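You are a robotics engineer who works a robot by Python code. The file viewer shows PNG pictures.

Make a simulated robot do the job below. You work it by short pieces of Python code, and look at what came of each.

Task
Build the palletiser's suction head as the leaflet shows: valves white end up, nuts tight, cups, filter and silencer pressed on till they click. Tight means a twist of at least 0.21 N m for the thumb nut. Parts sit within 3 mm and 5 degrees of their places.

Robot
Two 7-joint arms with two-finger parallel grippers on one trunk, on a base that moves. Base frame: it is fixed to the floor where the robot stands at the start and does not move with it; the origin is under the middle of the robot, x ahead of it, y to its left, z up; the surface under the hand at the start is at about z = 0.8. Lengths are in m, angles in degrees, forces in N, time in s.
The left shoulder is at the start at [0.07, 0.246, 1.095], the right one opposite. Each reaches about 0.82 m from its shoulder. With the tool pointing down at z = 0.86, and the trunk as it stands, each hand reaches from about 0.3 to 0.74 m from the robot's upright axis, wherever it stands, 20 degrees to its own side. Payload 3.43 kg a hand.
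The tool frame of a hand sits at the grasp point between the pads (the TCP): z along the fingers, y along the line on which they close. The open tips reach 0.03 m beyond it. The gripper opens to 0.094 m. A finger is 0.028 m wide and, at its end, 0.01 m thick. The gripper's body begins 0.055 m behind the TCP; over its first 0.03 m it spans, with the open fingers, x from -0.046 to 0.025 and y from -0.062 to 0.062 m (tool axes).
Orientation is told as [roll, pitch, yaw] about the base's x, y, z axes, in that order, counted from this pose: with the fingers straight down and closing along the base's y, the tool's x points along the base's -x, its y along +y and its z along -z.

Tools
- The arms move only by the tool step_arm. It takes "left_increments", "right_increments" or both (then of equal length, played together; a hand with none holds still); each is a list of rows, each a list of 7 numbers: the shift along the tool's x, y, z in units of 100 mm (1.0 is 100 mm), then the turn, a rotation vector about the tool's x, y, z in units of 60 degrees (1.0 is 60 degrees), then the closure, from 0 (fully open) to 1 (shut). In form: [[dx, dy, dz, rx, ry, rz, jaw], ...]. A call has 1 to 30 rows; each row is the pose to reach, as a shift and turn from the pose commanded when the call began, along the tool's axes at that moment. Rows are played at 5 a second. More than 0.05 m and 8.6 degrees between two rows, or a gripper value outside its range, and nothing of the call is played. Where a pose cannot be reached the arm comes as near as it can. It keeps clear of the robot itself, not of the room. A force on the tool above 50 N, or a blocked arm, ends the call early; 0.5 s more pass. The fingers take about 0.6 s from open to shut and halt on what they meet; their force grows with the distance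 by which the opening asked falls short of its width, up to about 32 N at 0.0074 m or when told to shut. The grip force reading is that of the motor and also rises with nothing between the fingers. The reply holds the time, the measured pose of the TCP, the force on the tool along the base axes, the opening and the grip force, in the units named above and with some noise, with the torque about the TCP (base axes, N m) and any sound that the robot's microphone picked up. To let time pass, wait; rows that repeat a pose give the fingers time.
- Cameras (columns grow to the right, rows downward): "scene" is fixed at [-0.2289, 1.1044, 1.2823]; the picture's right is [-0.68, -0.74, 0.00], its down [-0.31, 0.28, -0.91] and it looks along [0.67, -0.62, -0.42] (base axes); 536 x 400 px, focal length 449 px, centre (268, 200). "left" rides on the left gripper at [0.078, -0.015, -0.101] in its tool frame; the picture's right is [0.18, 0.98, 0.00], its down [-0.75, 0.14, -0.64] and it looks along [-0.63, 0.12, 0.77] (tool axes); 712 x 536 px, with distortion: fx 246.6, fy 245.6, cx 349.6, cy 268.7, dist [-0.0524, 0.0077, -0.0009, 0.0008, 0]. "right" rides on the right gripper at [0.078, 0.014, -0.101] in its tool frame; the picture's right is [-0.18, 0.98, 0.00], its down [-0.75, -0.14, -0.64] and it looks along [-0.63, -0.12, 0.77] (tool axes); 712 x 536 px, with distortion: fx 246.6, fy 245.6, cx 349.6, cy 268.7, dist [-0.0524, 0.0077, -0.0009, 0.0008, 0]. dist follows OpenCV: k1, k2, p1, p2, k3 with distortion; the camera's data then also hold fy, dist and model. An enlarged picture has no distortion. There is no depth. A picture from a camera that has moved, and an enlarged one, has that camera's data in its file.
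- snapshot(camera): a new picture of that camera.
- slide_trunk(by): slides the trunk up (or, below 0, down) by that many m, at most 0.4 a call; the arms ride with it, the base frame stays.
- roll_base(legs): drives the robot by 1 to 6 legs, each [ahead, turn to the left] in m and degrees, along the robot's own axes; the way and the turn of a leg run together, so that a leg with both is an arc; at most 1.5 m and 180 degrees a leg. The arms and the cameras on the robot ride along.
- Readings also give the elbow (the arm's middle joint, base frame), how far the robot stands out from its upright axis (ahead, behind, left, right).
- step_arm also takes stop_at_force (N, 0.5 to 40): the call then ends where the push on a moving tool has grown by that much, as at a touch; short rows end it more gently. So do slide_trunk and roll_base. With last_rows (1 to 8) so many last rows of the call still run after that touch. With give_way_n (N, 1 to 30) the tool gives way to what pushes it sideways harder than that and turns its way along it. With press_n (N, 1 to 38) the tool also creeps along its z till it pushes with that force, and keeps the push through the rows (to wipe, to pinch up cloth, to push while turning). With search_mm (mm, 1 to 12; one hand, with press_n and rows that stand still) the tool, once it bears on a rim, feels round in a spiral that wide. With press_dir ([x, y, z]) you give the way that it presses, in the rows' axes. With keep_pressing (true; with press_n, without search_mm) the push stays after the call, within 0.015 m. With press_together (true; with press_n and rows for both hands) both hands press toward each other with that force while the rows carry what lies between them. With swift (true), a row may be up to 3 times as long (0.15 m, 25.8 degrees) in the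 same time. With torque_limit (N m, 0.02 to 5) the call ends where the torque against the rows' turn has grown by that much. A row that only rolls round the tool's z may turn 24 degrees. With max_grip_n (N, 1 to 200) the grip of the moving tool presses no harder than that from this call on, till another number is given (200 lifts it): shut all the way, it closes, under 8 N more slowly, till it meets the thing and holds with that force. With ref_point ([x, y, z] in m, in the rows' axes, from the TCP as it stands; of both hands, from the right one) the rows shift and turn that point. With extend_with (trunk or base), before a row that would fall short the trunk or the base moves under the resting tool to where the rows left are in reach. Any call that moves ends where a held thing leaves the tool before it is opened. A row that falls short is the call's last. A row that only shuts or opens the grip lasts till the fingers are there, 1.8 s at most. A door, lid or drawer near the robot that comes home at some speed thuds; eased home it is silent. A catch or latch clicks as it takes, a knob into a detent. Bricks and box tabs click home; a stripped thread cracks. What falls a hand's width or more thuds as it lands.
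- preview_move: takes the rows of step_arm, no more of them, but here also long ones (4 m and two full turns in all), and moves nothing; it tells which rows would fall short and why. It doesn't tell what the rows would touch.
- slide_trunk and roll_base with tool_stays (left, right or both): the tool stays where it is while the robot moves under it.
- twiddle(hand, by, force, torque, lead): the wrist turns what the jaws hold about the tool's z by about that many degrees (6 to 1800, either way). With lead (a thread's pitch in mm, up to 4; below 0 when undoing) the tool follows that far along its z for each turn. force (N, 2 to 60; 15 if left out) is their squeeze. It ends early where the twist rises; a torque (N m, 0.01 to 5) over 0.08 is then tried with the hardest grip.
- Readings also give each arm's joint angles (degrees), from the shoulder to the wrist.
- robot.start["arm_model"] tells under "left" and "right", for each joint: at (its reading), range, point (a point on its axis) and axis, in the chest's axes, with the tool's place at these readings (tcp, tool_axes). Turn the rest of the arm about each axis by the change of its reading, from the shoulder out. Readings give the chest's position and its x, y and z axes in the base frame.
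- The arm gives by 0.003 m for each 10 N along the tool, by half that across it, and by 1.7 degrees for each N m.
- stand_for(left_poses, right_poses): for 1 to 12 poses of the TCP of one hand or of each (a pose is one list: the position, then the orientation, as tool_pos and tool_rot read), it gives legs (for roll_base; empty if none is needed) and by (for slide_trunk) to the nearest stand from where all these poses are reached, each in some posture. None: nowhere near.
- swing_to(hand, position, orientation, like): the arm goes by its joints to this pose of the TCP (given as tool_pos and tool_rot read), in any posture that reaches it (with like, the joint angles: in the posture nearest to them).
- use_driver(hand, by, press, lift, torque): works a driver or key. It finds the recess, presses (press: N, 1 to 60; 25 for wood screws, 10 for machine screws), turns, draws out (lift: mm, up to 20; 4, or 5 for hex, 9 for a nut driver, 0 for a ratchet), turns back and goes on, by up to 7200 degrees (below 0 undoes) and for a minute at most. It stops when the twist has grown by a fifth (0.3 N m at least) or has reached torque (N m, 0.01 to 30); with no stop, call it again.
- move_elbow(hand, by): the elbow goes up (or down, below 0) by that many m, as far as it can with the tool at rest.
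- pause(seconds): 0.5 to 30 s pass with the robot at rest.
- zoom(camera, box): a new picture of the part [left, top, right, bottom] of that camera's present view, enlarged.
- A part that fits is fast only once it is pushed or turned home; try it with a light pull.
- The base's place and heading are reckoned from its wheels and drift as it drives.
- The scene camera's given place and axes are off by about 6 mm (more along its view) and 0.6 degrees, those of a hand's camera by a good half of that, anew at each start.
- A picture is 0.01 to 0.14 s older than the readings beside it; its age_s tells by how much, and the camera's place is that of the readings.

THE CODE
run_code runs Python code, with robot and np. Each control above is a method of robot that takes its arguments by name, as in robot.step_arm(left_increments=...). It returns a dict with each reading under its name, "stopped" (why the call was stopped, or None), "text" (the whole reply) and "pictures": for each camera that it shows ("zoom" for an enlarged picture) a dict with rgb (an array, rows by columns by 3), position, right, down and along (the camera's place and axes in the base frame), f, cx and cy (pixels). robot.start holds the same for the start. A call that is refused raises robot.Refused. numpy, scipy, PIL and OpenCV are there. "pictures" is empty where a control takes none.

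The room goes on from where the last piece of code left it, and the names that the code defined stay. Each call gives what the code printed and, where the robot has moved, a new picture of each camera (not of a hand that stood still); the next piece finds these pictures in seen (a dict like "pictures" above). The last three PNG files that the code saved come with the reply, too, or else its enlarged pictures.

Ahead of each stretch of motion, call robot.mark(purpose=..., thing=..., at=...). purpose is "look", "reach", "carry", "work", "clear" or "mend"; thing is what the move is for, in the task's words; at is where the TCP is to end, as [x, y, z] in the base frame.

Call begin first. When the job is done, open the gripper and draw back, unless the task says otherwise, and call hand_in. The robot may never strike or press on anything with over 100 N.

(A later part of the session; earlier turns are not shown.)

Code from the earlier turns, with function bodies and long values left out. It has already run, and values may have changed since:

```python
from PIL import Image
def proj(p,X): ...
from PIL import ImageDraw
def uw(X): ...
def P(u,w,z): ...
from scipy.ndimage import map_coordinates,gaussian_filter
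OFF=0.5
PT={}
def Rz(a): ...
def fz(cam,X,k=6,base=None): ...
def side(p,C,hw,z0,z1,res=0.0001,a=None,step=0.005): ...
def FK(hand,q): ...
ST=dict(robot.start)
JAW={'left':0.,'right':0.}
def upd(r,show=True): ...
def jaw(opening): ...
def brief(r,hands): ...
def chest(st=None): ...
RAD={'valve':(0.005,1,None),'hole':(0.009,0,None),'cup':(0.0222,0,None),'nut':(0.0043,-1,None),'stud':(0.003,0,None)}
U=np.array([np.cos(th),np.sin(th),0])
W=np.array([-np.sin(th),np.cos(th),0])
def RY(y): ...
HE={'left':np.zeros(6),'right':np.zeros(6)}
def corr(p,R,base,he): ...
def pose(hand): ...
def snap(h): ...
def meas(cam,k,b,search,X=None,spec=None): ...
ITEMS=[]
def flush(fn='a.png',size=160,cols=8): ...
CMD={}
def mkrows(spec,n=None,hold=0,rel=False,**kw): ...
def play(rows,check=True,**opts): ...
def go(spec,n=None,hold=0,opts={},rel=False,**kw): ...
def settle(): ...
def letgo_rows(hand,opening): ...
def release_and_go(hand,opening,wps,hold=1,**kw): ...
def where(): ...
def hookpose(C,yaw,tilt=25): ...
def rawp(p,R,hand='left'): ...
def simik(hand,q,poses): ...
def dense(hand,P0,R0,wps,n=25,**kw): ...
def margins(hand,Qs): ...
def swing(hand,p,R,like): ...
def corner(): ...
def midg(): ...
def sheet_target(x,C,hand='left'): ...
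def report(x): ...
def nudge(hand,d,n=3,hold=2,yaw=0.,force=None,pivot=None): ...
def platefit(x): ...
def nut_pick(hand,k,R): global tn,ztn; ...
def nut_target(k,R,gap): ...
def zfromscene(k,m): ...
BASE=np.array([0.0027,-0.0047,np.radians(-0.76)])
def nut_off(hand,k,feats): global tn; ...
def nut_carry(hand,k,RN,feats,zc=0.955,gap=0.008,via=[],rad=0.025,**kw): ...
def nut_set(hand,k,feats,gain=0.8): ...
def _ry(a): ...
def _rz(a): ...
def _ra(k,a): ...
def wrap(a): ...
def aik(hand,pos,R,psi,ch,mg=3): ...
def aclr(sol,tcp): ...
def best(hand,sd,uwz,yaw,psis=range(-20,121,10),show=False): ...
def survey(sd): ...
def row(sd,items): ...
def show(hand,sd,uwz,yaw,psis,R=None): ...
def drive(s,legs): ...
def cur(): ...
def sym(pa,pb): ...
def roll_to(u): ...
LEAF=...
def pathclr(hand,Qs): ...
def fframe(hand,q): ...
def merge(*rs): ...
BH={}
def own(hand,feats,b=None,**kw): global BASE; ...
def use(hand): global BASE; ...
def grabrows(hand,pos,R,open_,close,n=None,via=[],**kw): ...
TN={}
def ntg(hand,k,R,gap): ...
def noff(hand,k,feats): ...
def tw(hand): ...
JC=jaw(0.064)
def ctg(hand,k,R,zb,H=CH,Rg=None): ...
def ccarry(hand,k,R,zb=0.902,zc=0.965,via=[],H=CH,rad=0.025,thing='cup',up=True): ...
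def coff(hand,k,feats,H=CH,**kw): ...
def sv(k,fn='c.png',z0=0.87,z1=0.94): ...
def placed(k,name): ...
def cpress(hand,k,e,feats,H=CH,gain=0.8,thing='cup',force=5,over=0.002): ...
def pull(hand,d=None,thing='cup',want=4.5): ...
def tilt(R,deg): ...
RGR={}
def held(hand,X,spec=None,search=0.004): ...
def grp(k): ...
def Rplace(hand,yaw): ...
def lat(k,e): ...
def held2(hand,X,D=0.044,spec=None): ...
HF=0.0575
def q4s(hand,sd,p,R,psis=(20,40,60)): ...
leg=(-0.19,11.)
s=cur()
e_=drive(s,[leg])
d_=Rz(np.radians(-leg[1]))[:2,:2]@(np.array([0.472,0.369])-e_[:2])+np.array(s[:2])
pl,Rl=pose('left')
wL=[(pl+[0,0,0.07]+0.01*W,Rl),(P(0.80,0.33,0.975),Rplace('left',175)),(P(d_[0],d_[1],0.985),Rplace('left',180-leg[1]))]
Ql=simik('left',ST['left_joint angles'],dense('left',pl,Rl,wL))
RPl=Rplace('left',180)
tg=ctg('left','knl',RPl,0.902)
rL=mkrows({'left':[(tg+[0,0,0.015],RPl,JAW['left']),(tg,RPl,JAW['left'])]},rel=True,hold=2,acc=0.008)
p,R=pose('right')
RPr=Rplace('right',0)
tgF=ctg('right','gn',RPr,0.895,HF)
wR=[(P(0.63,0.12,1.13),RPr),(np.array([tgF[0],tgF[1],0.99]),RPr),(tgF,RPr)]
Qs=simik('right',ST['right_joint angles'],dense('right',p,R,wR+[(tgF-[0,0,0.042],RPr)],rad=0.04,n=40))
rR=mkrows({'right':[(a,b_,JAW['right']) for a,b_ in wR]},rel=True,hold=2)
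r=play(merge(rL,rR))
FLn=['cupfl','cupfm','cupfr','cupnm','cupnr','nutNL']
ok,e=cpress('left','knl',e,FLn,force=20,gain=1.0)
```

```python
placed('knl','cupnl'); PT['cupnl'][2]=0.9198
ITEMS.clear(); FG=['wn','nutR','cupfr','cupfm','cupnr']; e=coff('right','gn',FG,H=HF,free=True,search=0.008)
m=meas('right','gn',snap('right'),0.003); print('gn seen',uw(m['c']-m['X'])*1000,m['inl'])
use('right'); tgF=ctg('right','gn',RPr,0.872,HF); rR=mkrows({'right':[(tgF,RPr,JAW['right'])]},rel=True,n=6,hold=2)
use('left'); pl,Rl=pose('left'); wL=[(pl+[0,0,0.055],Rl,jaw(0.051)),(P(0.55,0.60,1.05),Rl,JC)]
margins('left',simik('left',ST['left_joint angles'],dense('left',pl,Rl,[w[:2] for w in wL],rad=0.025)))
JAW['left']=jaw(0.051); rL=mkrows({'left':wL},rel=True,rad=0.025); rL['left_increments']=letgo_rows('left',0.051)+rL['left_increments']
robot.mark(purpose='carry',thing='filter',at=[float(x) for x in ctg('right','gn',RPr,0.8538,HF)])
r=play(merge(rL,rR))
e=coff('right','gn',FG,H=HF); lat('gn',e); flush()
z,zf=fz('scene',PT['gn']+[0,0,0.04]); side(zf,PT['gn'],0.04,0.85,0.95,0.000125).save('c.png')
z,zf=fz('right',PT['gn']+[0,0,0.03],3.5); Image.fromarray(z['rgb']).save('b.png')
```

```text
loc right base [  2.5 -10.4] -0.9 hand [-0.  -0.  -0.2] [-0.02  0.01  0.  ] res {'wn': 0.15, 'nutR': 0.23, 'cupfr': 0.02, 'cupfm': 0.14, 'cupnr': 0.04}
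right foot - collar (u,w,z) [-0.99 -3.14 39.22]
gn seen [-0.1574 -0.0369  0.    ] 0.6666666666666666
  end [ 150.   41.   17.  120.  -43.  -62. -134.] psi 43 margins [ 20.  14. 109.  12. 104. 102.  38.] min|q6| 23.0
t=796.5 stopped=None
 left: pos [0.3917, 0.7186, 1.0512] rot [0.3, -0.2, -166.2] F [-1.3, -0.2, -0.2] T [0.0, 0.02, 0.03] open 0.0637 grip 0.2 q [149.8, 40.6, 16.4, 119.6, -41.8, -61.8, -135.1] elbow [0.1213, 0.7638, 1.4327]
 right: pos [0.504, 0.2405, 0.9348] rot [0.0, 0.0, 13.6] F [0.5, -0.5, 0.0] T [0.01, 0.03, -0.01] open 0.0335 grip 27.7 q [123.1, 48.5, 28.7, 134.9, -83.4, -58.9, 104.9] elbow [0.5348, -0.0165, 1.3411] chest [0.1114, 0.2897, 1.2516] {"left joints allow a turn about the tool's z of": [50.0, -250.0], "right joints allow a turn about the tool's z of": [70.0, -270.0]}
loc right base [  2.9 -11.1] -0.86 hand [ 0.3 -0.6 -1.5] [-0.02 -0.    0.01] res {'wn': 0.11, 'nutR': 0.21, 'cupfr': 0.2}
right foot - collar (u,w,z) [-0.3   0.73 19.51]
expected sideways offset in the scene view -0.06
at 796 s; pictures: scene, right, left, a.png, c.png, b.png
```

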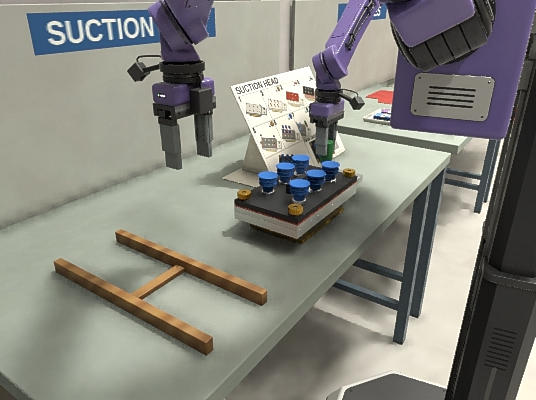

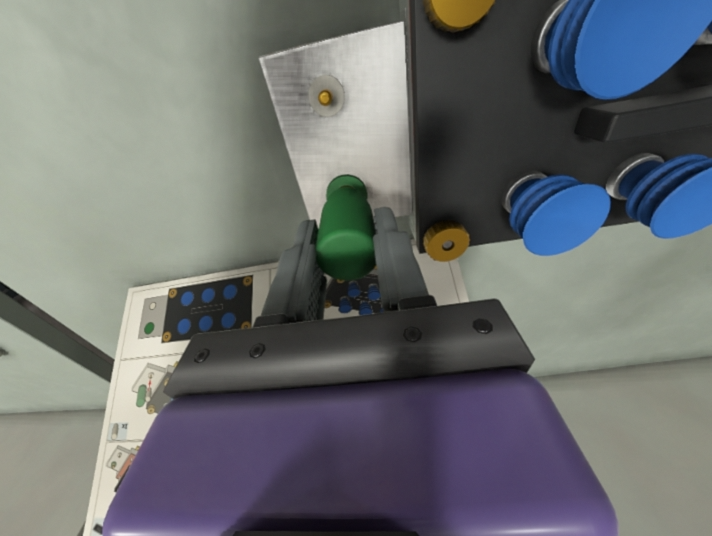

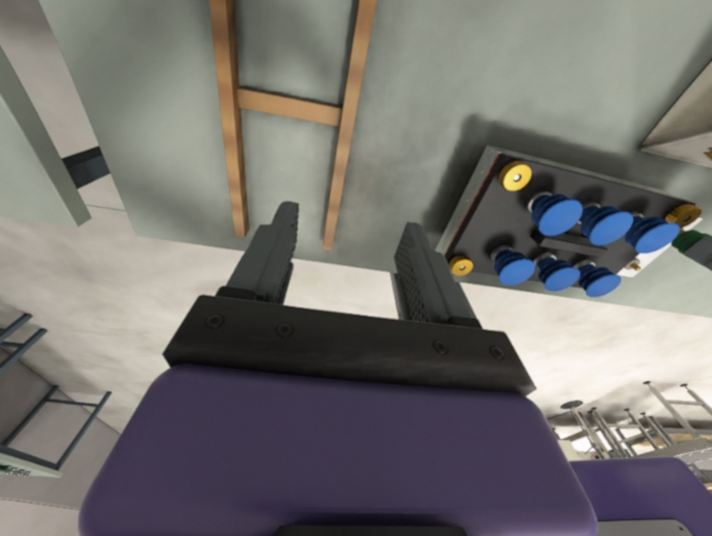

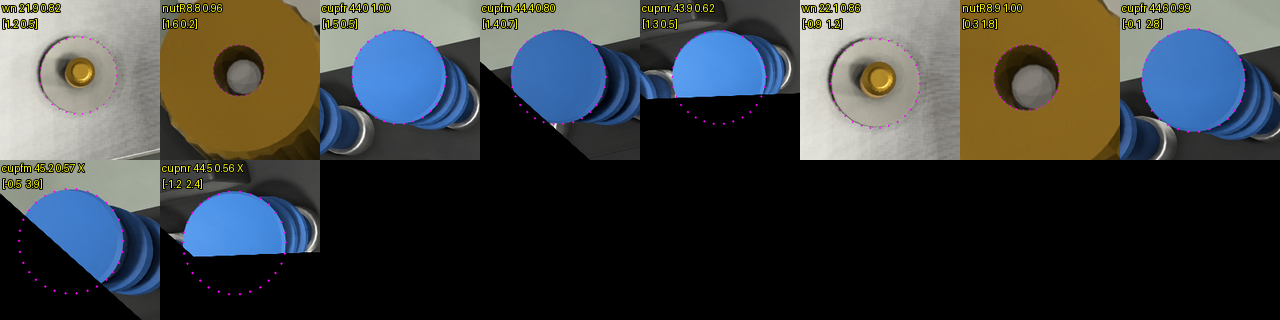

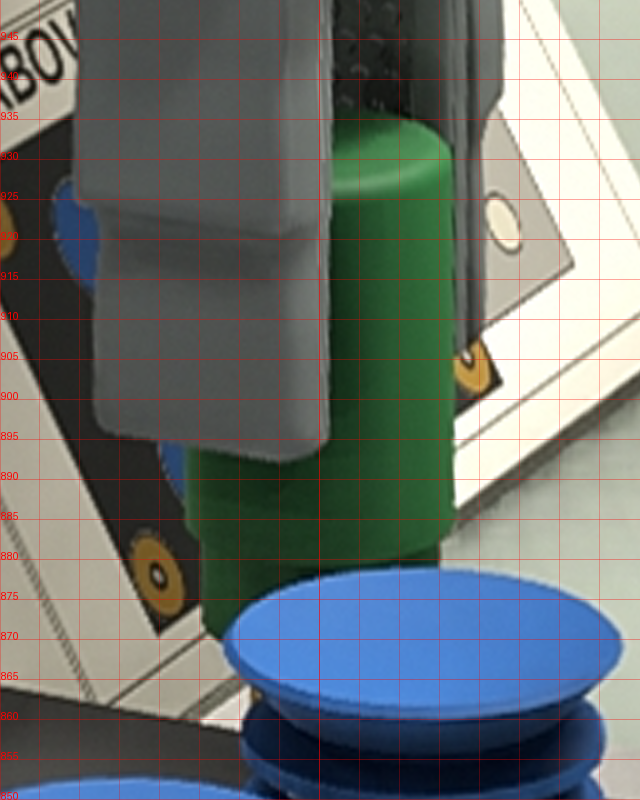

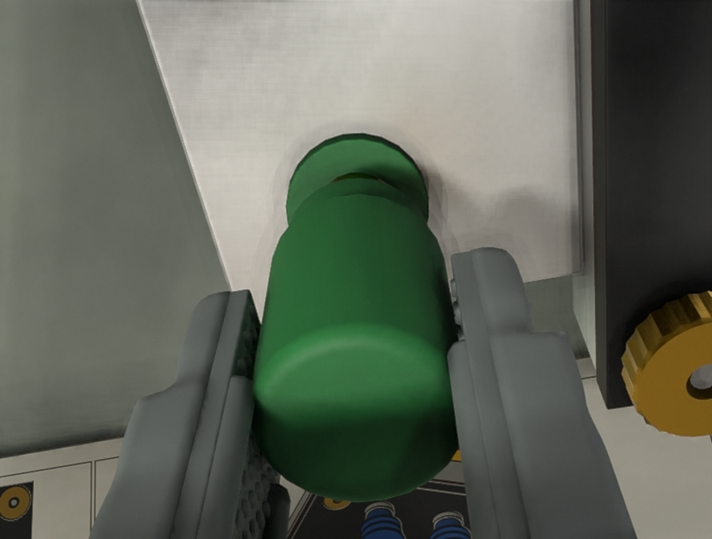

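```python
FG=['wn','nutR','cupfr']
ok,e=cpress('right','gn',e,FG,H=HF,force=20,gain=0.6,thing='filter')
z,zf=fz('scene',PT['gn']+[0,0,0.04]); side(zf,PT['gn'],0.04,0.85,0.95,0.000125).save('c.png')
z,zf=fz('right',PT['gn']+[0,0,0.03],3.5); Image.fromarray(z['rgb']).save('b.png')
```

```text
t=798.4 stopped=None
 right: pos [0.5028, 0.2404, 0.9153] rot [0.1, -0.1, 13.6] F [-0.1, -3.7, 6.6] T [-0.02, 0.02, 0.03] open 0.0335 grip 28.4 q [119.2, 47.6, 29.1, 133.1, -86.8, -57.4, 105.9] elbow [0.5362, -0.0074, 1.3303] chest [0.1089, 0.289, 1.2503] {"right joints allow a turn about the tool's z of": [60.0, -270.0], 'heard': 'snap'}
 off [-1.5  0.3  2. ]
loc right base [  3.6 -11.7] -0.8 hand [ 0.6 -0.6 -0.8] [-0.02 -0.    0.01] res {'wn': 0.12, 'nutR': 0.18, 'cupfr': 0.17}
right foot - collar (u,w,z) [-0.46  0.09  0.73]
t=799.5 stopped=None
 right: pos [0.5029, 0.2404, 0.9153] rot [0.1, 0.0, 13.6] F [-2.2, -2.9, -3.1] T [0.1, -0.01, 0.01] open 0.0334 grip 27.7 q [119.4, 47.6, 29.0, 133.2, -86.9, -57.3, 105.9] elbow [0.5367, -0.0073, 1.3295] chest [0.1117, 0.2899, 1.2504] {'left_mean force': [0.47, -0.16, -0.15], 'right_mean force': [-2.15, -2.26, -1.83], "right joints allow a turn about the tool's z of": [60.0, -270.0]}
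asked 3.5 rose 0.0 mm; mean force [-2.15, -2.26, -1.83]
at 800 s; pictures: scene, right, c.png, b.png
```

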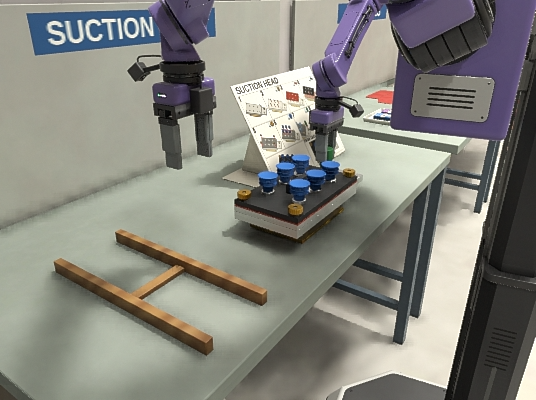

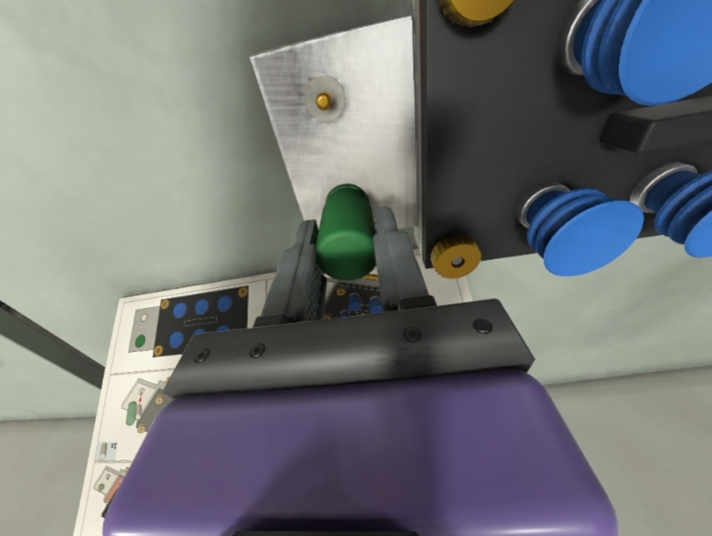

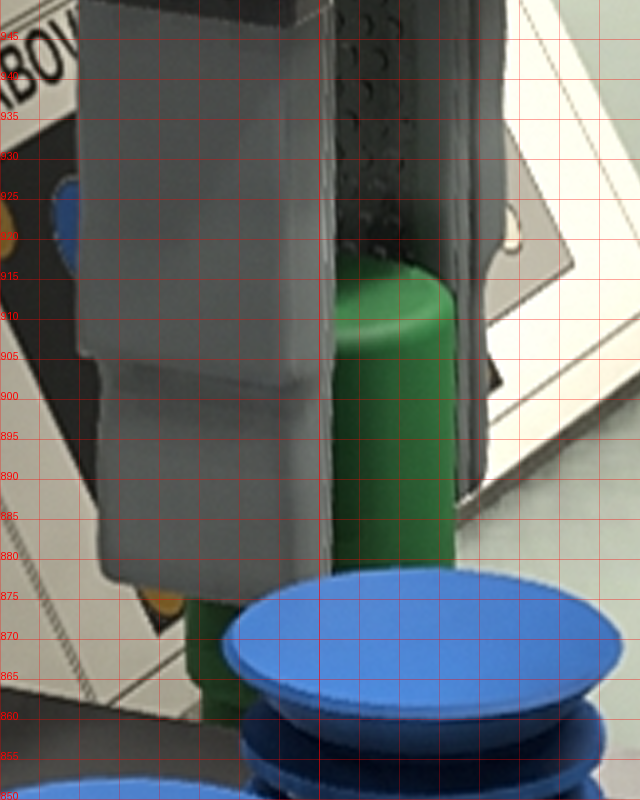

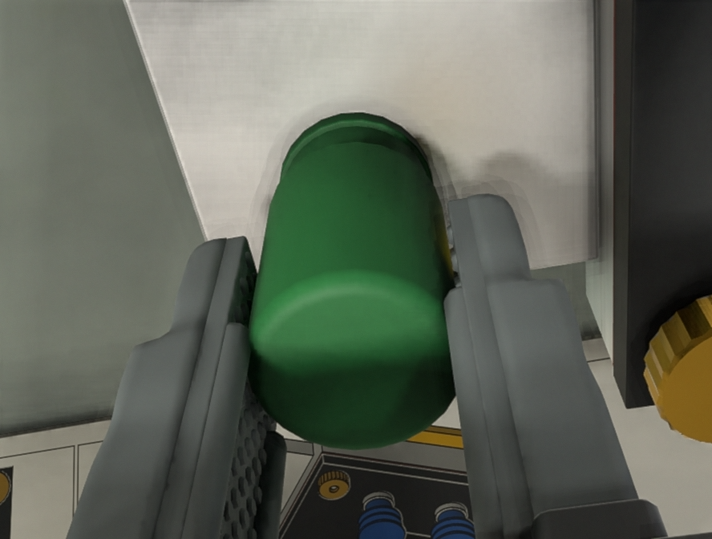

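```python
r=pull('right',d=0.0013,thing='filter')
use('right'); p,R=pose('right'); RS=tilt(RY(90),-15); gS=P(0.741,-0.263,0.826)-RS[:,2]*0.016; hS=gS-RS[:,2]*0.045
wS=[(p+[0,0,0.055],R),(P(0.575,-0.22,0.96),tilt(RY(60),-8)),(gS-RS[:,2]*0.09-0.03*U,RS),(hS,RS)]
D=dense('right',p,R,wS+[(gS,RS)],rad=0.035,n=50); Qs=simik('right',ST['right_joint angles'],D); margins('right',Qs); pathclr('right',Qs)
# gripper hull against the leaflet
HULL=np.array([[x,y,z] for x in(-0.046,0.025) for y in(-0.065,0,0.065) for z in(-0.055,-0.1)]+[[x,y,0.03] for x in(-0.014,0.014) for y in(-0.045,0.045)]+[[0.1,0,-0.1],[0.09,0.03,-0.08]])
def hullclr(hand,D): 
    o=[]
    for p_,R_ in D:
        p_,R_=corr(p_,R_,BASE,HE[hand]); X=p_+HULL@R_.T; o.append(np.linalg.norm(X[:,None]-LEAF[None],axis=2).min())
    print('  gripper clearance to leaflet: min',round(min(o),3),'end',round(o[-1],3))
hullclr('right',D); print(len(mkrows({'right':[(a,b_,0.5) for a,b_ in wS]},rel=True,rad=0.035)['right_increments']))
```

```text
t=800.6 stopped=None
 right: pos [0.5028, 0.2404, 0.9153] rot [0.1, 0.0, 13.6] F [-0.8, -2.4, -5.3] T [0.11, -0.04, 0.07] open 0.0334 grip 27.7 q [119.4, 47.5, 29.0, 133.3, -86.9, -57.3, 106.2] elbow [0.5355, -0.0078, 1.3265] chest [0.1114, 0.2885, 1.2492] {'left_mean force': [-0.1, 0.13, 0.3], 'right_mean force': [-0.67, -3.58, -4.07], "right joints allow a turn about the tool's z of": [220.0, -270.0]}
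asked 1.3 rose 0.0 mm; mean force [-0.67, -3.58, -4.07]
  end [220. 117. -51.  41. -57. -89. -85.] psi 91 margins [-51.  30.  83.   4.  77.  70.  65.] min|q6| 48.0
  arm-axis clearance to leaflet: min 0.107 end 0.107
  gripper clearance to leaflet: min 0.032 end 0.032
18
at 801 s; pictures: scene
```

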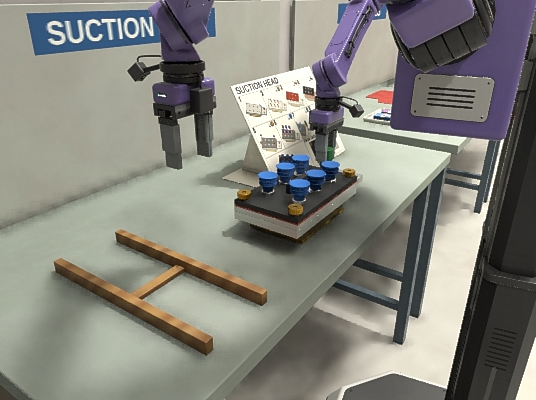

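```python
def swingcheck(hand,q0,p1,R1,psi,n=10,verbose=True):
    sols=aik(hand,*rawp(p1,R1,hand),psi,chest()); q1=[s_[0] for s_ in sols if s_[0][5]<0 and s_[0][0]>0][0]; c,Q=chest(); D=[];Qs=[]
    for s in np.linspace(0,1,n+1):
        q=q0+(q1-q0)*s; t,R_,pts=FK(hand,q); D.append((Q@t+c,Q@R_)); Qs.append(q)
    print('to',q1.round(0))
    if verbose: print('  ',[uw(corr(*d,BASE,HE[hand])[0]).round(3).tolist() for d in D])
    pathclr(hand,Qs); hullclr(hand,D); return q1
up=[(p+[0,0,0.055],R),(P(0.54,0.02,1.0),tilt(RY(15),-3))]
qa=margins('right',simik('right',ST['right_joint angles'],dense('right',p,R,up,rad=0.03)))
pre=gS-RS[:,2]*0.13-0.03*U
for psi in (20,35): 
    q1=swingcheck('right',qa,pre,RS,psi)
    margins('right',simik('right',q1,dense('right',pre,RS,[(hS,RS),(gS,RS)])))
# rows on other paths
for via in ([(P(0.60,-0.05,0.97),RY(10)),(P(0.66,-0.28,0.95),tilt(RY(30),-8))],[(P(0.58,-0.05,0.93),RY(0)),(P(0.64,-0.30,0.93),tilt(RY(20),-8))]):
    D=dense('right',p,R,[(p+[0,0,0.055],R)]+via+[(hS,RS),(gS,RS)],rad=0.035,n=60); Qs=simik('right',ST['right_joint angles'],D); margins('right',Qs); hullclr('right',D)
```

```text
end [181.  74. -17. 145. -75. -78.  73.] psi 72 margins [-11.  67. 118.  -1.  77.  79.  65.] min|q6| 57.0
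to [ 131.   57.  -15.   61.   11.  -74. -107.]
   [[0.54, 0.02, 1.0], [0.548, -0.013, 0.981], [0.556, -0.045, 0.965], [0.564, -0.077, 0.953], [0.575, -0.108, 0.944], [0.589, -0.14, 0.938], [0.607, -0.173, 0.936], [0.628, -0.206, 0.937], [0.652, -0.239, 0.943], [0.68, -0.271, 0.952], [0.711, -0.301, 0.967]]
  arm-axis clearance to leaflet: min 0.127 end 0.183
  gripper clearance to leaflet: min 0.012 end 0.061
  end [  90.   52.    9.   41.   22.  -69. -112.] psi 10 margins [ 39.  75. 132.  39. 142.  90.  60.] min|q6| 69.0
to [134.  65.  -5.  61.  -5. -76. -99.]
   [[0.54, 0.02, 1.0], [0.557, -0.01, 0.985], [0.572, -0.041, 0.971], [0.587, -0.072, 0.961], [0.602, -0.103, 0.953], [0.618, -0.135, 0.947], [0.634, -0.167, 0.944], [0.652, -0.2, 0.944], [0.671, -0.234, 0.948], [0.69, -0.268, 0.955], [0.711, -0.301, 0.967]]
  arm-axis clearance to leaflet: min 0.118 end 0.183
  gripper clearance to leaflet: min 0.004 end 0.061
  end [  89.   55.   19.   41.   11.  -69. -109.] psi 19 margins [ 36.  78. 128.  39. 153.  88.  63.] min|q6| 69.0
  end [217. 119. -42.  41. -62. -92. -84.] psi 97 margins [-47.  28.  97.   6.  77.  69.  65.] min|q6| 58.0
  gripper clearance to leaflet: min 0.032 end 0.032
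  end [217. 119. -42.  41. -62. -92. -84.] psi 97 margins [-47.  28.  94.   6.  77.  69.  65.] min|q6| 49.0
  gripper clearance to leaflet: min 0.032 end 0.032
at 801 s; pictures: none, as the robot has not moved
```

```python
up=[(p+[0,0,0.085],R)]
qa=margins('right',simik('right',ST['right_joint angles'],dense('right',p,R,up,rad=0.03)))
for pre,psi in ((P(0.57,-0.30,1.0),15),(P(0.60,-0.33,1.0),15),(P(0.60,-0.33,1.0),25)):
    try:
        q1=swingcheck('right',qa,pre,RS,psi)
        D=dense('right',pre,RS,[(gS-RS[:,2]*0.085,RS),(hS,RS),(gS,RS)],rad=0.03); Qs=simik('right',q1,D); margins('right',Qs); hullclr('right',D); pathclr('right',Qs)
    except Exception as ex: print('no',ex)
```

```text
end [137.  53.  30. 140. -68. -68. 101.] psi 60 margins [ 33.  70. 117.   4.  77.  96.  65.] min|q6| 57.0
no list index out of range
to [ 162.   52.  -49.   82.   11.  -67. -120.]
   [[0.542, 0.11, 1.0], [0.554, 0.074, 0.985], [0.564, 0.037, 0.973], [0.573, -0.0, 0.965], [0.582, -0.039, 0.96], [0.589, -0.08, 0.957], [0.596, -0.124, 0.958], [0.601, -0.171, 0.962], [0.604, -0.221, 0.97], [0.604, -0.275, 0.982], [0.6, -0.33, 1.0]]
  arm-axis clearance to leaflet: min 0.146 end 0.281
  gripper clearance to leaflet: min 0.045 end 0.127
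  end [  90.   52.    9.   41.   22.  -69. -112.] psi 10 margins [  8.  75.  98.  39. 142.  91.  52.] min|q6| 67.0
  gripper clearance to leaflet: min 0.032 end 0.032
  arm-axis clearance to leaflet: min 0.104 end 0.104
no list index out of range
at 801 s; pictures: none, as the robot has not moved
```

```python
for pre,psi in ((P(0.58,-0.33,0.96),15),(P(0.56,-0.33,0.95),12),(P(0.58,-0.34,0.96),8)):
    try:
        q1=swingcheck('right',qa,pre,RS,psi)
        D=dense('right',pre,RS,[(gS-RS[:,2]*0.085,RS),(hS,RS),(gS,RS)],rad=0.03); Qs=simik('right',q1,D); margins('right',Qs); hullclr('right',D); pathclr('right',Qs)
    except Exception as ex: print('no',ex)
```

```text
to [ 161.   56.  -51.   84.    8.  -61. -124.]
   [[0.542, 0.11, 1.0], [0.553, 0.075, 0.984], [0.562, 0.04, 0.971], [0.57, 0.003, 0.96], [0.578, -0.035, 0.952], [0.584, -0.076, 0.946], [0.589, -0.12, 0.942], [0.592, -0.168, 0.941], [0.592, -0.219, 0.943], [0.588, -0.273, 0.949], [0.58, -0.33, 0.96]]
  arm-axis clearance to leaflet: min 0.148 end 0.278
  gripper clearance to leaflet: min 0.044 end 0.125
  end [  90.   52.   11.   41.   20.  -69. -112.] psi 12 margins [  9.  75.  97.  39. 144.  91.  48.] min|q6| 61.0
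  gripper clearance to leaflet: min 0.032 end 0.032
  arm-axis clearance to leaflet: min 0.104 end 0.104
to [ 161.   55.  -54.   87.   11.  -58. -129.]
   [[0.542, 0.11, 1.0], [0.55, 0.075, 0.983], [0.556, 0.04, 0.969], [0.561, 0.004, 0.957], [0.566, -0.033, 0.948], [0.571, -0.074, 0.941], [0.575, -0.117, 0.936], [0.576, -0.165, 0.934], [0.575, -0.216, 0.935], [0.57, -0.272, 0.94], [0.56, -0.33, 0.95]]
  arm-axis clearance to leaflet: min 0.154 end 0.288
  gripper clearance to leaflet: min 0.051 end 0.133
  end [  90.   52.    9.   41.   21.  -69. -112.] psi 10 margins [  9.  75.  93.  39. 143.  91.  44.] min|q6| 58.0
  gripper clearance to leaflet: min 0.032 end 0.032
  arm-axis clearance to leaflet: min 0.104 end 0.104
to [ 154.   54.  -50.   81.   18.  -62. -129.]
   [[0.542, 0.11, 1.0], [0.55, 0.075, 0.981], [0.556, 0.039, 0.966], [0.561, 0.003, 0.954], [0.566, -0.035, 0.944], [0.572, -0.075, 0.937], [0.578, -0.12, 0.933], [0.582, -0.169, 0.932], [0.585, -0.222, 0.935], [0.584, -0.28, 0.944], [0.58, -0.34, 0.96]]
  arm-axis clearance to leaflet: min 0.142 end 0.284
  gripper clearance to leaflet: min 0.045 end 0.133
  end [  90.   50.    4.   41.   28.  -69. -114.] psi 5 margins [ 16.  73.  97.  39. 136.  91.  43.] min|q6| 62.0
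  gripper clearance to leaflet: min 0.032 end 0.032
  arm-axis clearance to leaflet: min 0.103 end 0.103
at 801 s; pictures: none, as the robot has not moved
```

```python
PT['_gn']=PT.pop('gn'); PT['filter']=PT['_gn']+[0,0,0.058]; JS=jaw(0.044)
pre=P(0.56,-0.33,0.95); q1=swingcheck('right',qa,pre,RS,12,verbose=False)
robot.mark(purpose='clear',thing='filter',at=[float(x) for x in p+[0,0,0.085]])
r=release_and_go('right',0.046,[(p+[0,0,0.085],R,JS)],hold=0)
robot.mark(purpose='reach',thing='silencer',at=[float(x) for x in gS])
r=swing('right',pre,RS,q1)
pp,RR_=pose('right'); wS=[(gS-RS[:,2]*0.08-0.01*U,RS),(hS,RS)]
D=dense('right',pp,RR_,wS+[(gS,RS)],rad=0.03); Qs=simik('right',ST['right_joint angles'],D); margins('right',Qs); hullclr('right',D); pathclr('right',Qs)
r=go({'right':[(a,b_,JS) for a,b_ in wS]},rel=True,hold=2,rad=0.03)
ITEMS.clear(); HE['right'][:]=0; b=snap('right'); Xs=P(0.741,-0.263,0.8362); RAD['sil']=(0.0108,0,None)
m=meas('right','sil',b,0.008,X=Xs); print(uw(m['c']-Xs)*1000,m['r'],m['inl']); ITEMS.append(('sil',m['dbg'])); flush()
z,zf=fz('right',Xs-[0,0,0.015],4,base=b); Image.fromarray(z['rgb']).save('b.png')
```

```text
to [ 161.   55.  -54.   87.   11.  -58. -129.]
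  arm-axis clearance to leaflet: min 0.154 end 0.288
  gripper clearance to leaflet: min 0.051 end 0.133
t=803.6 stopped=None
 right: pos [0.5054, 0.2403, 1.0029] rot [-0.1, 0.4, 14.1] F [-0.1, 0.1, -0.2] T [0.02, 0.0, -0.02] open 0.0445 grip 0.0 q [136.7, 53.3, 29.8, 139.1, -67.2, -68.2, 99.9] elbow [0.5044, -0.0433, 1.3694] chest [0.111, 0.2901, 1.2513] {"right joints allow a turn about the tool's z of": [180.0, -280.0]}
t=808.0 stopped=None
 right: pos [0.6237, -0.1818, 0.9503] rot [0.2, -15.1, 103.3] F [-0.9, -0.3, 0.6] T [0.0, 0.03, 0.0] open 0.0445 grip 0.1 q [155.3, 53.6, -52.8, 86.0, 17.9, -58.1, -132.8] elbow [0.4539, -0.0945, 1.3841] chest [0.1109, 0.2898, 1.2516] 
  end [  89.   50.    5.   40.   28.  -70. -114.] psi 4 margins [ 15.  73.  95.  38. 136.  92.  39.] min|q6| 58.0
  gripper clearance to leaflet: min 0.032 end 0.032
  arm-axis clearance to leaflet: min 0.103 end 0.103
t=810.3 stopped=None
 right: pos [0.7865, -0.0907, 0.8845] rot [-0.2, -15.1, 104.0] F [0.5, 0.5, 0.2] T [0.02, 0.01, 0.02] open 0.0445 grip 0.1 q [101.4, 51.8, -1.7, 46.1, 24.8, -71.2, -113.0] elbow [0.5381, -0.0355, 1.254] chest [0.1113, 0.2906, 1.2488] {'left_mean force': [0.32, 0.13, 0.22], 'right_mean force': [0.52, 0.21, -0.46], "right joints allow a turn about the tool's z of": [290.0, -70.0]}
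[-1.4568  5.1019  0.    ] 0.011423667158498062 0.6222222222222222
at 810 s; pictures: scene, right, a.png, b.png
```

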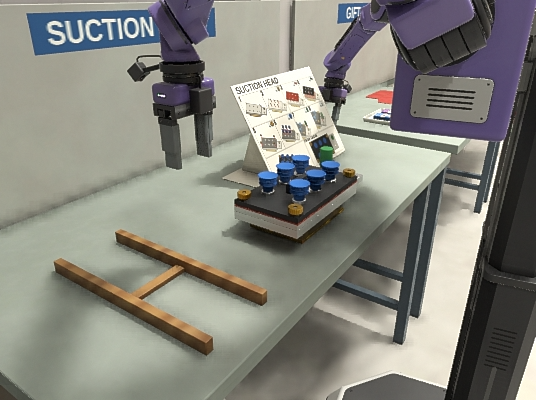

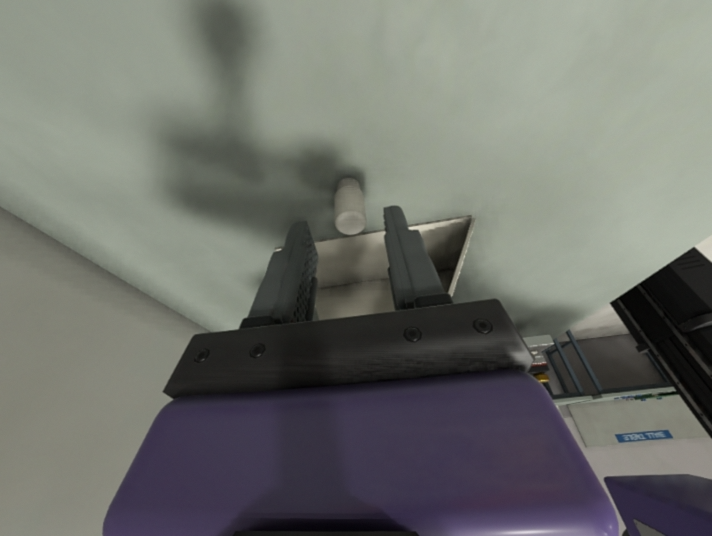

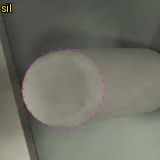

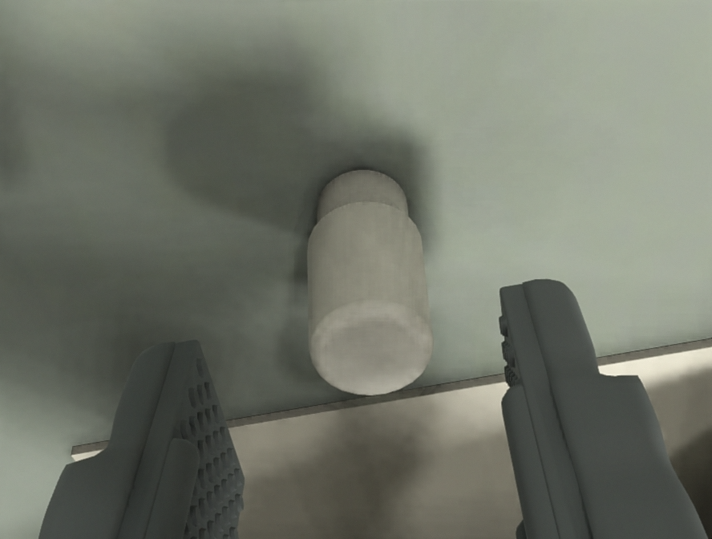

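```python
def silfit(hand,X0,b=None,fn='b.png',up=np.array([0,0,1.])):
    """fit the silencer's foot and shoulder arcs; X0 = rough foot centre"""
    b=b or snap(hand); z,zf=fz(hand,X0+up*0.02,6,base=b); g=gaussian_filter(z['rgb'].astype(float).mean(2),1.0); gy,gx=np.gradient(g)
    d=X0-zf['position']; d-=up*(d@up); d/=np.linalg.norm(d); a=np.cross(up,d)
    def arcs(X):
        out=[]
        for h,r_,a0,a1 in((0,0.009,100,260),(0.012,0.011,100,260)):
            t=np.radians(np.linspace(a0,a1,40)); n_=np.outer(np.cos(t),d)+np.outer(np.sin(t),a); out.append((X+up*h+r_*n_,n_))
        for s in(1,-1):
            dd=np.linalg.norm((X0-zf['position'])-up*((X0-zf['position'])@up)); al=np.arcsin(0.011/dd); n_=s*a*np.cos(al)-d*np.sin(al); out.append((X+np.outer(np.linspace(0.015,0.034,30),up)+0.011*n_,np.tile(n_,(30,1))))
        return np.vstack([o[0] for o in out]),np.vstack([o[1] for o in out])
    def score(X):
        Pp,Nn=arcs(X); uv=proj(zf,Pp)-OFF; nv=proj(zf,Pp+Nn*1e-4)-OFF-uv; nv/=np.linalg.norm(nv,axis=1)[:,None]
        v=np.abs(map_coordinates(gx,[uv[:,1],uv[:,0]],order=1)*nv[:,0]+map_coordinates(gy,[uv[:,1],uv[:,0]],order=1)*nv[:,1]); return (v/(v+2)).mean()
    ray_=X0+up*0.015-zf['position']; ray_/=np.linalg.norm(ray_); e2=np.cross(ray_,a); X=X0.copy()
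    for span,st in((0.005,0.0004),(0.0005,0.0001)):
        G=np.arange(-span,span+1e-9,st); X=max((X+i*a+j*e2 for i in G for j in G),key=score)
    for it in range(2):
        X=max((X+k*ray_+j*e2+i*a for k in np.arange(-0.006,0.0061,0.0005) for j in np.arange(-3e-4,3.1e-4,1e-4) for i in(-1e-4,0,1e-4)),key=score)
    im=Image.fromarray(z['rgb']); dr=ImageDraw.Draw(im)
    for uv in (proj(zf,arcs(X)[0])-OFF)[::2]: dr.point(tuple(uv),fill=(255,0,255)); dr.point((uv[0]+1,uv[1]),fill=(255,0,255))
    im.save(fn); print('foot',uw(X).round(4),'score',round(score(X),2)); return X,zf
Xf,zf=silfit('right',P(0.7395,-0.259,0.798),b)
Xs=zf['position']+(Xf-zf['position'])*(0.798-zf['position'][2])/(Xf[2]-zf['position'][2]); print('on the table',uw(Xs).round(4))
```

```text
foot [ 0.7394 -0.2596  0.7988] score 0.67
on the table [ 0.7395 -0.2589  0.798 ]
at 810 s; pictures: b.png
```

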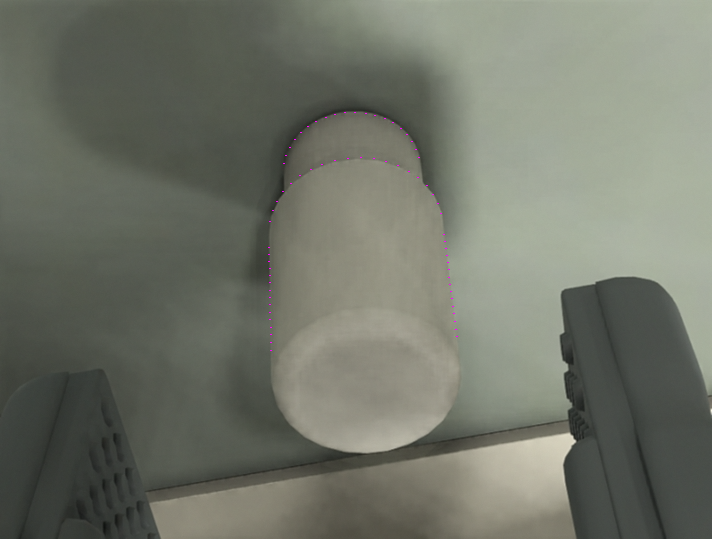

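```python
Xs=P(0.7395,-0.2592,0.798); gS=Xs+[0,0,0.027]-RS[:,2]*0.015
r=play(grabrows('right',gS,RS,0.040,0.013,n=6,acc=0.008)); print(uw(pose('right')[0]-gS)*1000)
Xf,zf=silfit('right',Xs)
p,R=pose('right'); FOOT=R.T@(Xf-p); RGR['right']=R.copy(); print('foot in hand',(FOOT*1000).round(2))
```

```text
t=813.0 stopped=None
 right: pos [0.7829, -0.0771, 0.842] rot [0.0, -15.0, 103.6] F [1.0, 0.3, 0.0] T [-0.01, 0.0, 0.01] open 0.0205 grip 32.0 q [91.4, 49.9, 3.6, 42.1, 27.3, -68.6, -114.3] elbow [0.5438, -0.0242, 1.2253] chest [0.1113, 0.2905, 1.2488] {'left_mean force': [0.14, -0.06, 0.04], 'right_mean force': [0.3, -0.24, 0.16], "right joints allow a turn about the tool's z of": [290.0, -60.0]}
[ 0.1731 -0.9541  2.5111]
foot [ 0.7402 -0.2599  0.7996] score 0.54
foot in hand [ 6.97 -0.54 42.08]
at 813 s; pictures: scene, right, b.png
```

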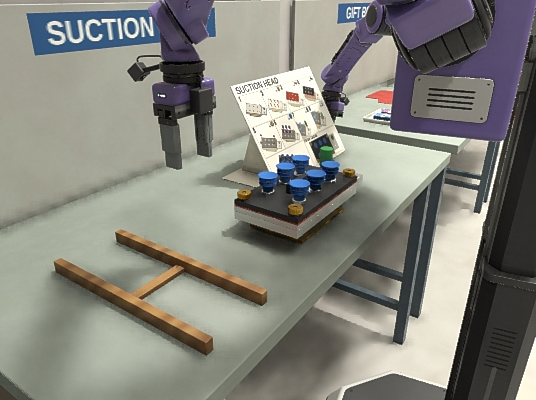

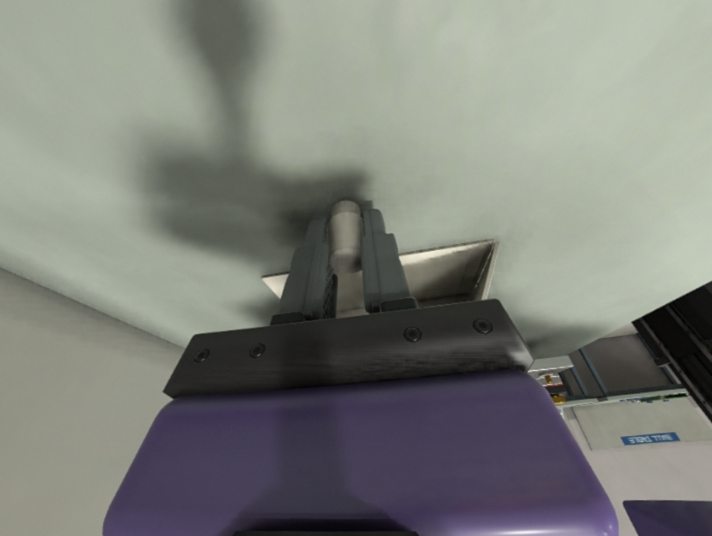

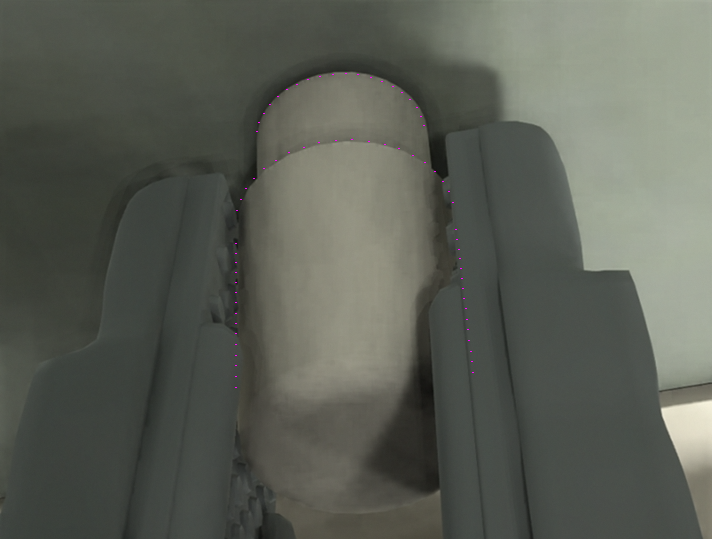

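```python
TN['right']=FOOT*[1,0,1]+[0,-0.0004,0]; del PT['sil']
p,R=pose('right'); RW=Rplace('right',180); tgS=ctg('right','wn',RW,0.872,0.); print(uw(tgS))
for via in ([(P(0.58,-0.27,0.95),Rplace('right',110)),(P(0.50,-0.02,0.96),Rplace('right',165))],[(P(0.60,-0.27,0.95),Rplace('right',100)),(P(0.52,-0.05,0.955),Rplace('right',150))]):
    wps=[(p-R[:,2]*0.075,R)]+via+[(np.array([tgS[0],tgS[1],0.96]),RW),(tgS,RW)]
    D=dense('right',p,R,wps+[(tgS-[0,0,0.02],RW)],rad=0.03,n=60); Qs=simik('right',ST['right_joint angles'],D); margins('right',Qs); hullclr('right',D); pathclr('right',Qs)
    rows=mkrows({'right':[(a,b_,JAW['right']) for a,b_ in wps]},rel=True,hold=2,rad=0.03); print(len(rows['right_increments']),robot.preview_move(**rows)['text'][:300])
```

```text
[0.4796 0.109  0.9144]
  end [ 129.    3.    8.  133.  -19.  -14. -139.] psi 10 margins [ 13.  26. 103.   3. 137.  93.  24.] min|q6| 14.0
  gripper clearance to leaflet: min 0.031 end 0.111
  arm-axis clearance to leaflet: min 0.102 end 0.231
23 every row is in reach
  end [ 129.    3.    8.  133.  -19.  -14. -138.] psi 10 margins [ 14.  26. 105.   4. 137.  93.  28.] min|q6| 14.0
  gripper clearance to leaflet: min 0.031 end 0.111
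  arm-axis clearance to leaflet: min 0.102 end 0.231
22 every row is in reach
at 813 s; pictures: scene
```

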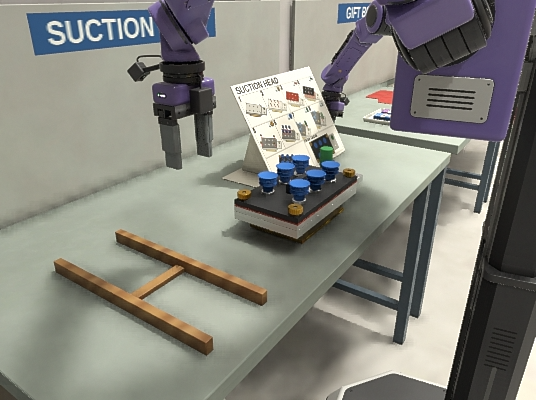

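```python
robot.mark(purpose='carry',thing='silencer',at=[float(x) for x in ctg('right','wn',RW,0.8538,0.)])
r=play(rows); ITEMS.clear(); HE['right'][:]=0
FW=['cupnr','cupnm','nutNR','nutR','cupfr']; e=coff('right','wn',FW,H=0.,free=True,search=0.007); lat('wn',e); flush()
z,zf=fz('scene',PT['wn']+[0,0,0.04]); side(zf,PT['wn'],0.04,0.85,0.95,0.000125).save('c.png')
p,R=pose('right'); Xf,zf=silfit('right',p+R@TN['right']); print('foot in hand',(R.T@(Xf-p)*1000).round(2))
```

```text
t=817.6 stopped=None
 right: pos [0.4399, 0.2258, 0.9121] rot [0.2, -14.8, -166.5] F [0.3, 0.2, -0.4] T [-0.03, 0.03, -0.04] open 0.0205 grip 31.3 q [133.2, 3.6, 8.8, 135.1, -17.0, -16.2, -138.9] elbow [0.4941, 0.1791, 1.4247] chest [0.1104, 0.2909, 1.25] {'left_mean force': [-0.02, -0.24, -0.02], 'right_mean force': [0.01, 0.34, -0.11], "right joints allow a turn about the tool's z of": [160.0, -90.0]}
loc right base [  9.7 -12.2] -0.92 hand [ 0. -0. -1.] [-0.02 -0.03 -0.  ] res {'cupnr': 0.47, 'cupnm': 0.31, 'nutR': 0.18}
right foot - collar (u,w,z) [ 3.6   0.08 14.87]
expected sideways offset in the scene view -3.33
foot [0.4773 0.1099 0.8661] score 0.48
foot in hand [ 6.   -0.85 44.95]
at 818 s; pictures: scene, right, a.png, c.png, b.png
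```

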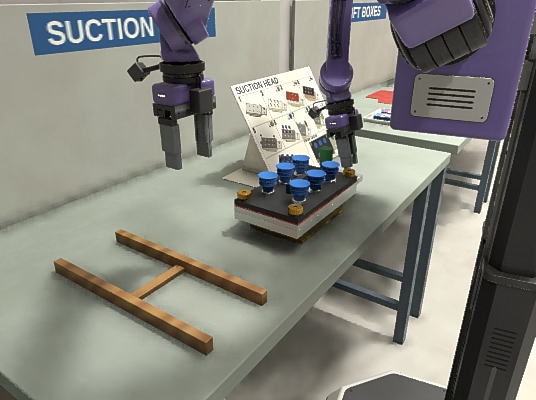

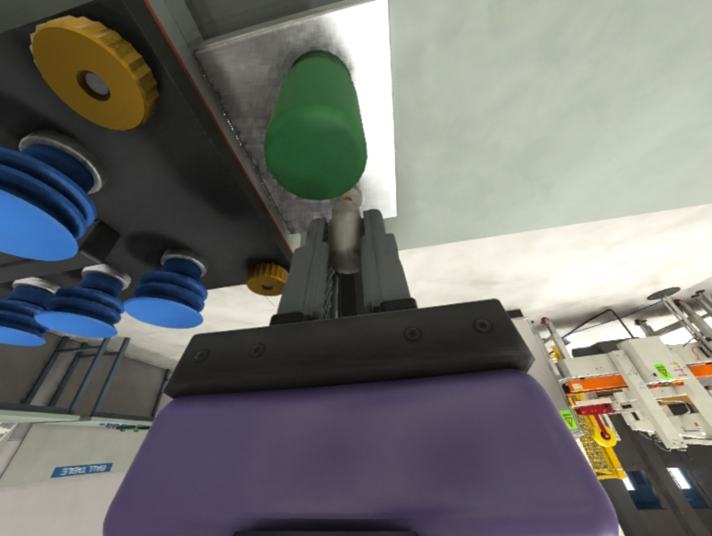

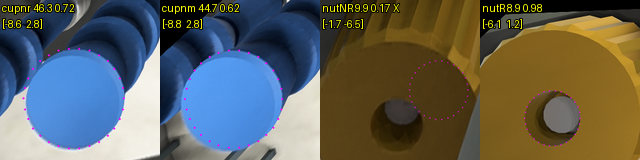

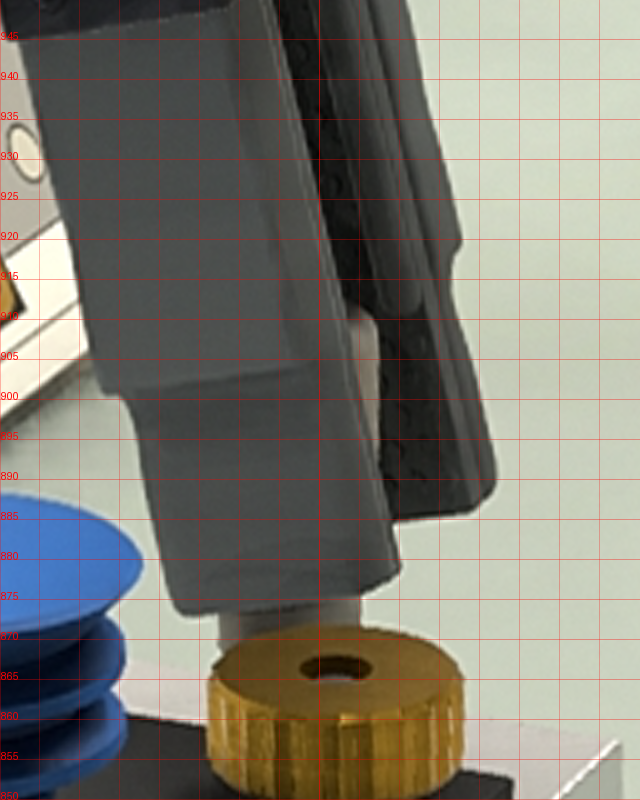

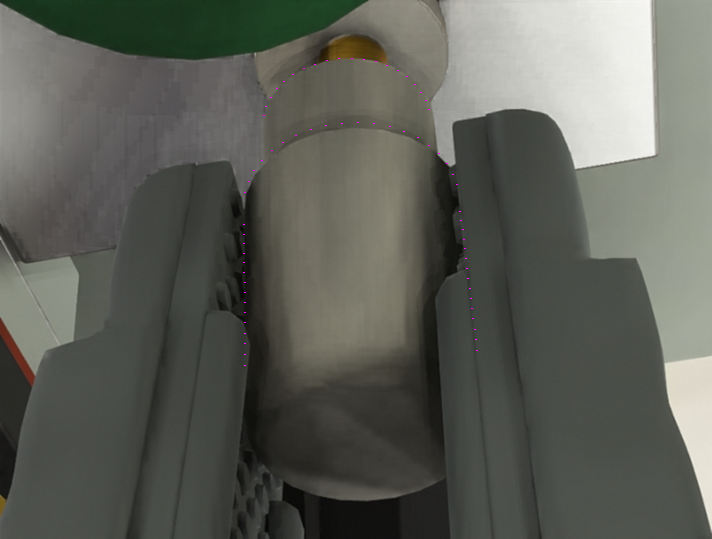

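```python
PT['filter']=PT['_gn']+[0,0,0.0577]; ITEMS.clear()
FW=['filter','cupnr','nutNR','nutR']; e=coff('right','wn',FW,H=0.,search=0.004); lat('wn',e)
nudge('right',-np.array([e[0],e[1],0])-0.0003*U+[0,0,0.0005],n=3,hold=2)
e=coff('right','wn',FW,H=0.,search=0.004); lat('wn',e); flush()
z,zf=fz('scene',PT['wn']+[0,0,0.04]); side(zf,PT['wn'],0.04,0.85,0.95,0.000125).save('c.png')
z,zf=fz('right',PT['wn']+[0,0,0.012],6); im=Image.fromarray(z['rgb']); dr=ImageDraw.Draw(im); t=np.radians(np.arange(0,360,6)); cc=np.c_[np.cos(t),np.sin(t),0*t]; p,R=pose('right')
for X,r_,col in((PT['wn'],0.011,'red'),(PT['wn'],0.004,'red'),(p+R@TN['right'],0.009,'cyan')):
    for uv in proj(zf,X+r_*cc)-OFF: dr.point(tuple(uv),fill=col)
im.crop((200,120,520,400)).resize((960,840),Image.LANCZOS).save('b.png')
```

```text
loc right base [  9.6 -12.1] -0.89 hand [-0.   0.1 -1.1] [-0.02 -0.02  0.01] res {'filter': 0.04, 'cupnr': 0.26, 'nutR': 0.1}
right foot - collar (u,w,z) [ 3.58  0.21 14.77]
expected sideways offset in the scene view -3.37
t=818.7 stopped=None
 right: pos [0.4385, 0.2257, 0.9137] rot [0.2, -14.9, -166.6] F [1.1, -0.5, -1.0] T [-0.01, -0.01, 0.01] open 0.0205 grip 31.5 q [133.6, 3.4, 9.1, 135.4, -16.8, -16.2, -138.6] elbow [0.4912, 0.179, 1.4256] chest [0.1106, 0.2907, 1.25] {'left_mean force': [0.1, 0.17, -0.16], 'right_mean force': [0.08, 0.05, 0.22], "right joints allow a turn about the tool's z of": [160.0, -90.0]}
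loc right base [  9.2 -11.8] -0.84 hand [-0.3  0.3 -1.1] [-0.03 -0.03  0.02] res {'filter': 0.05, 'cupnr': 0.34, 'nutR': 0.16}
right foot - collar (u,w,z) [ 1.82  1.16 16.3 ]
expected sideways offset in the scene view -2.14
at 819 s; pictures: scene, a.png, c.png, b.png
```

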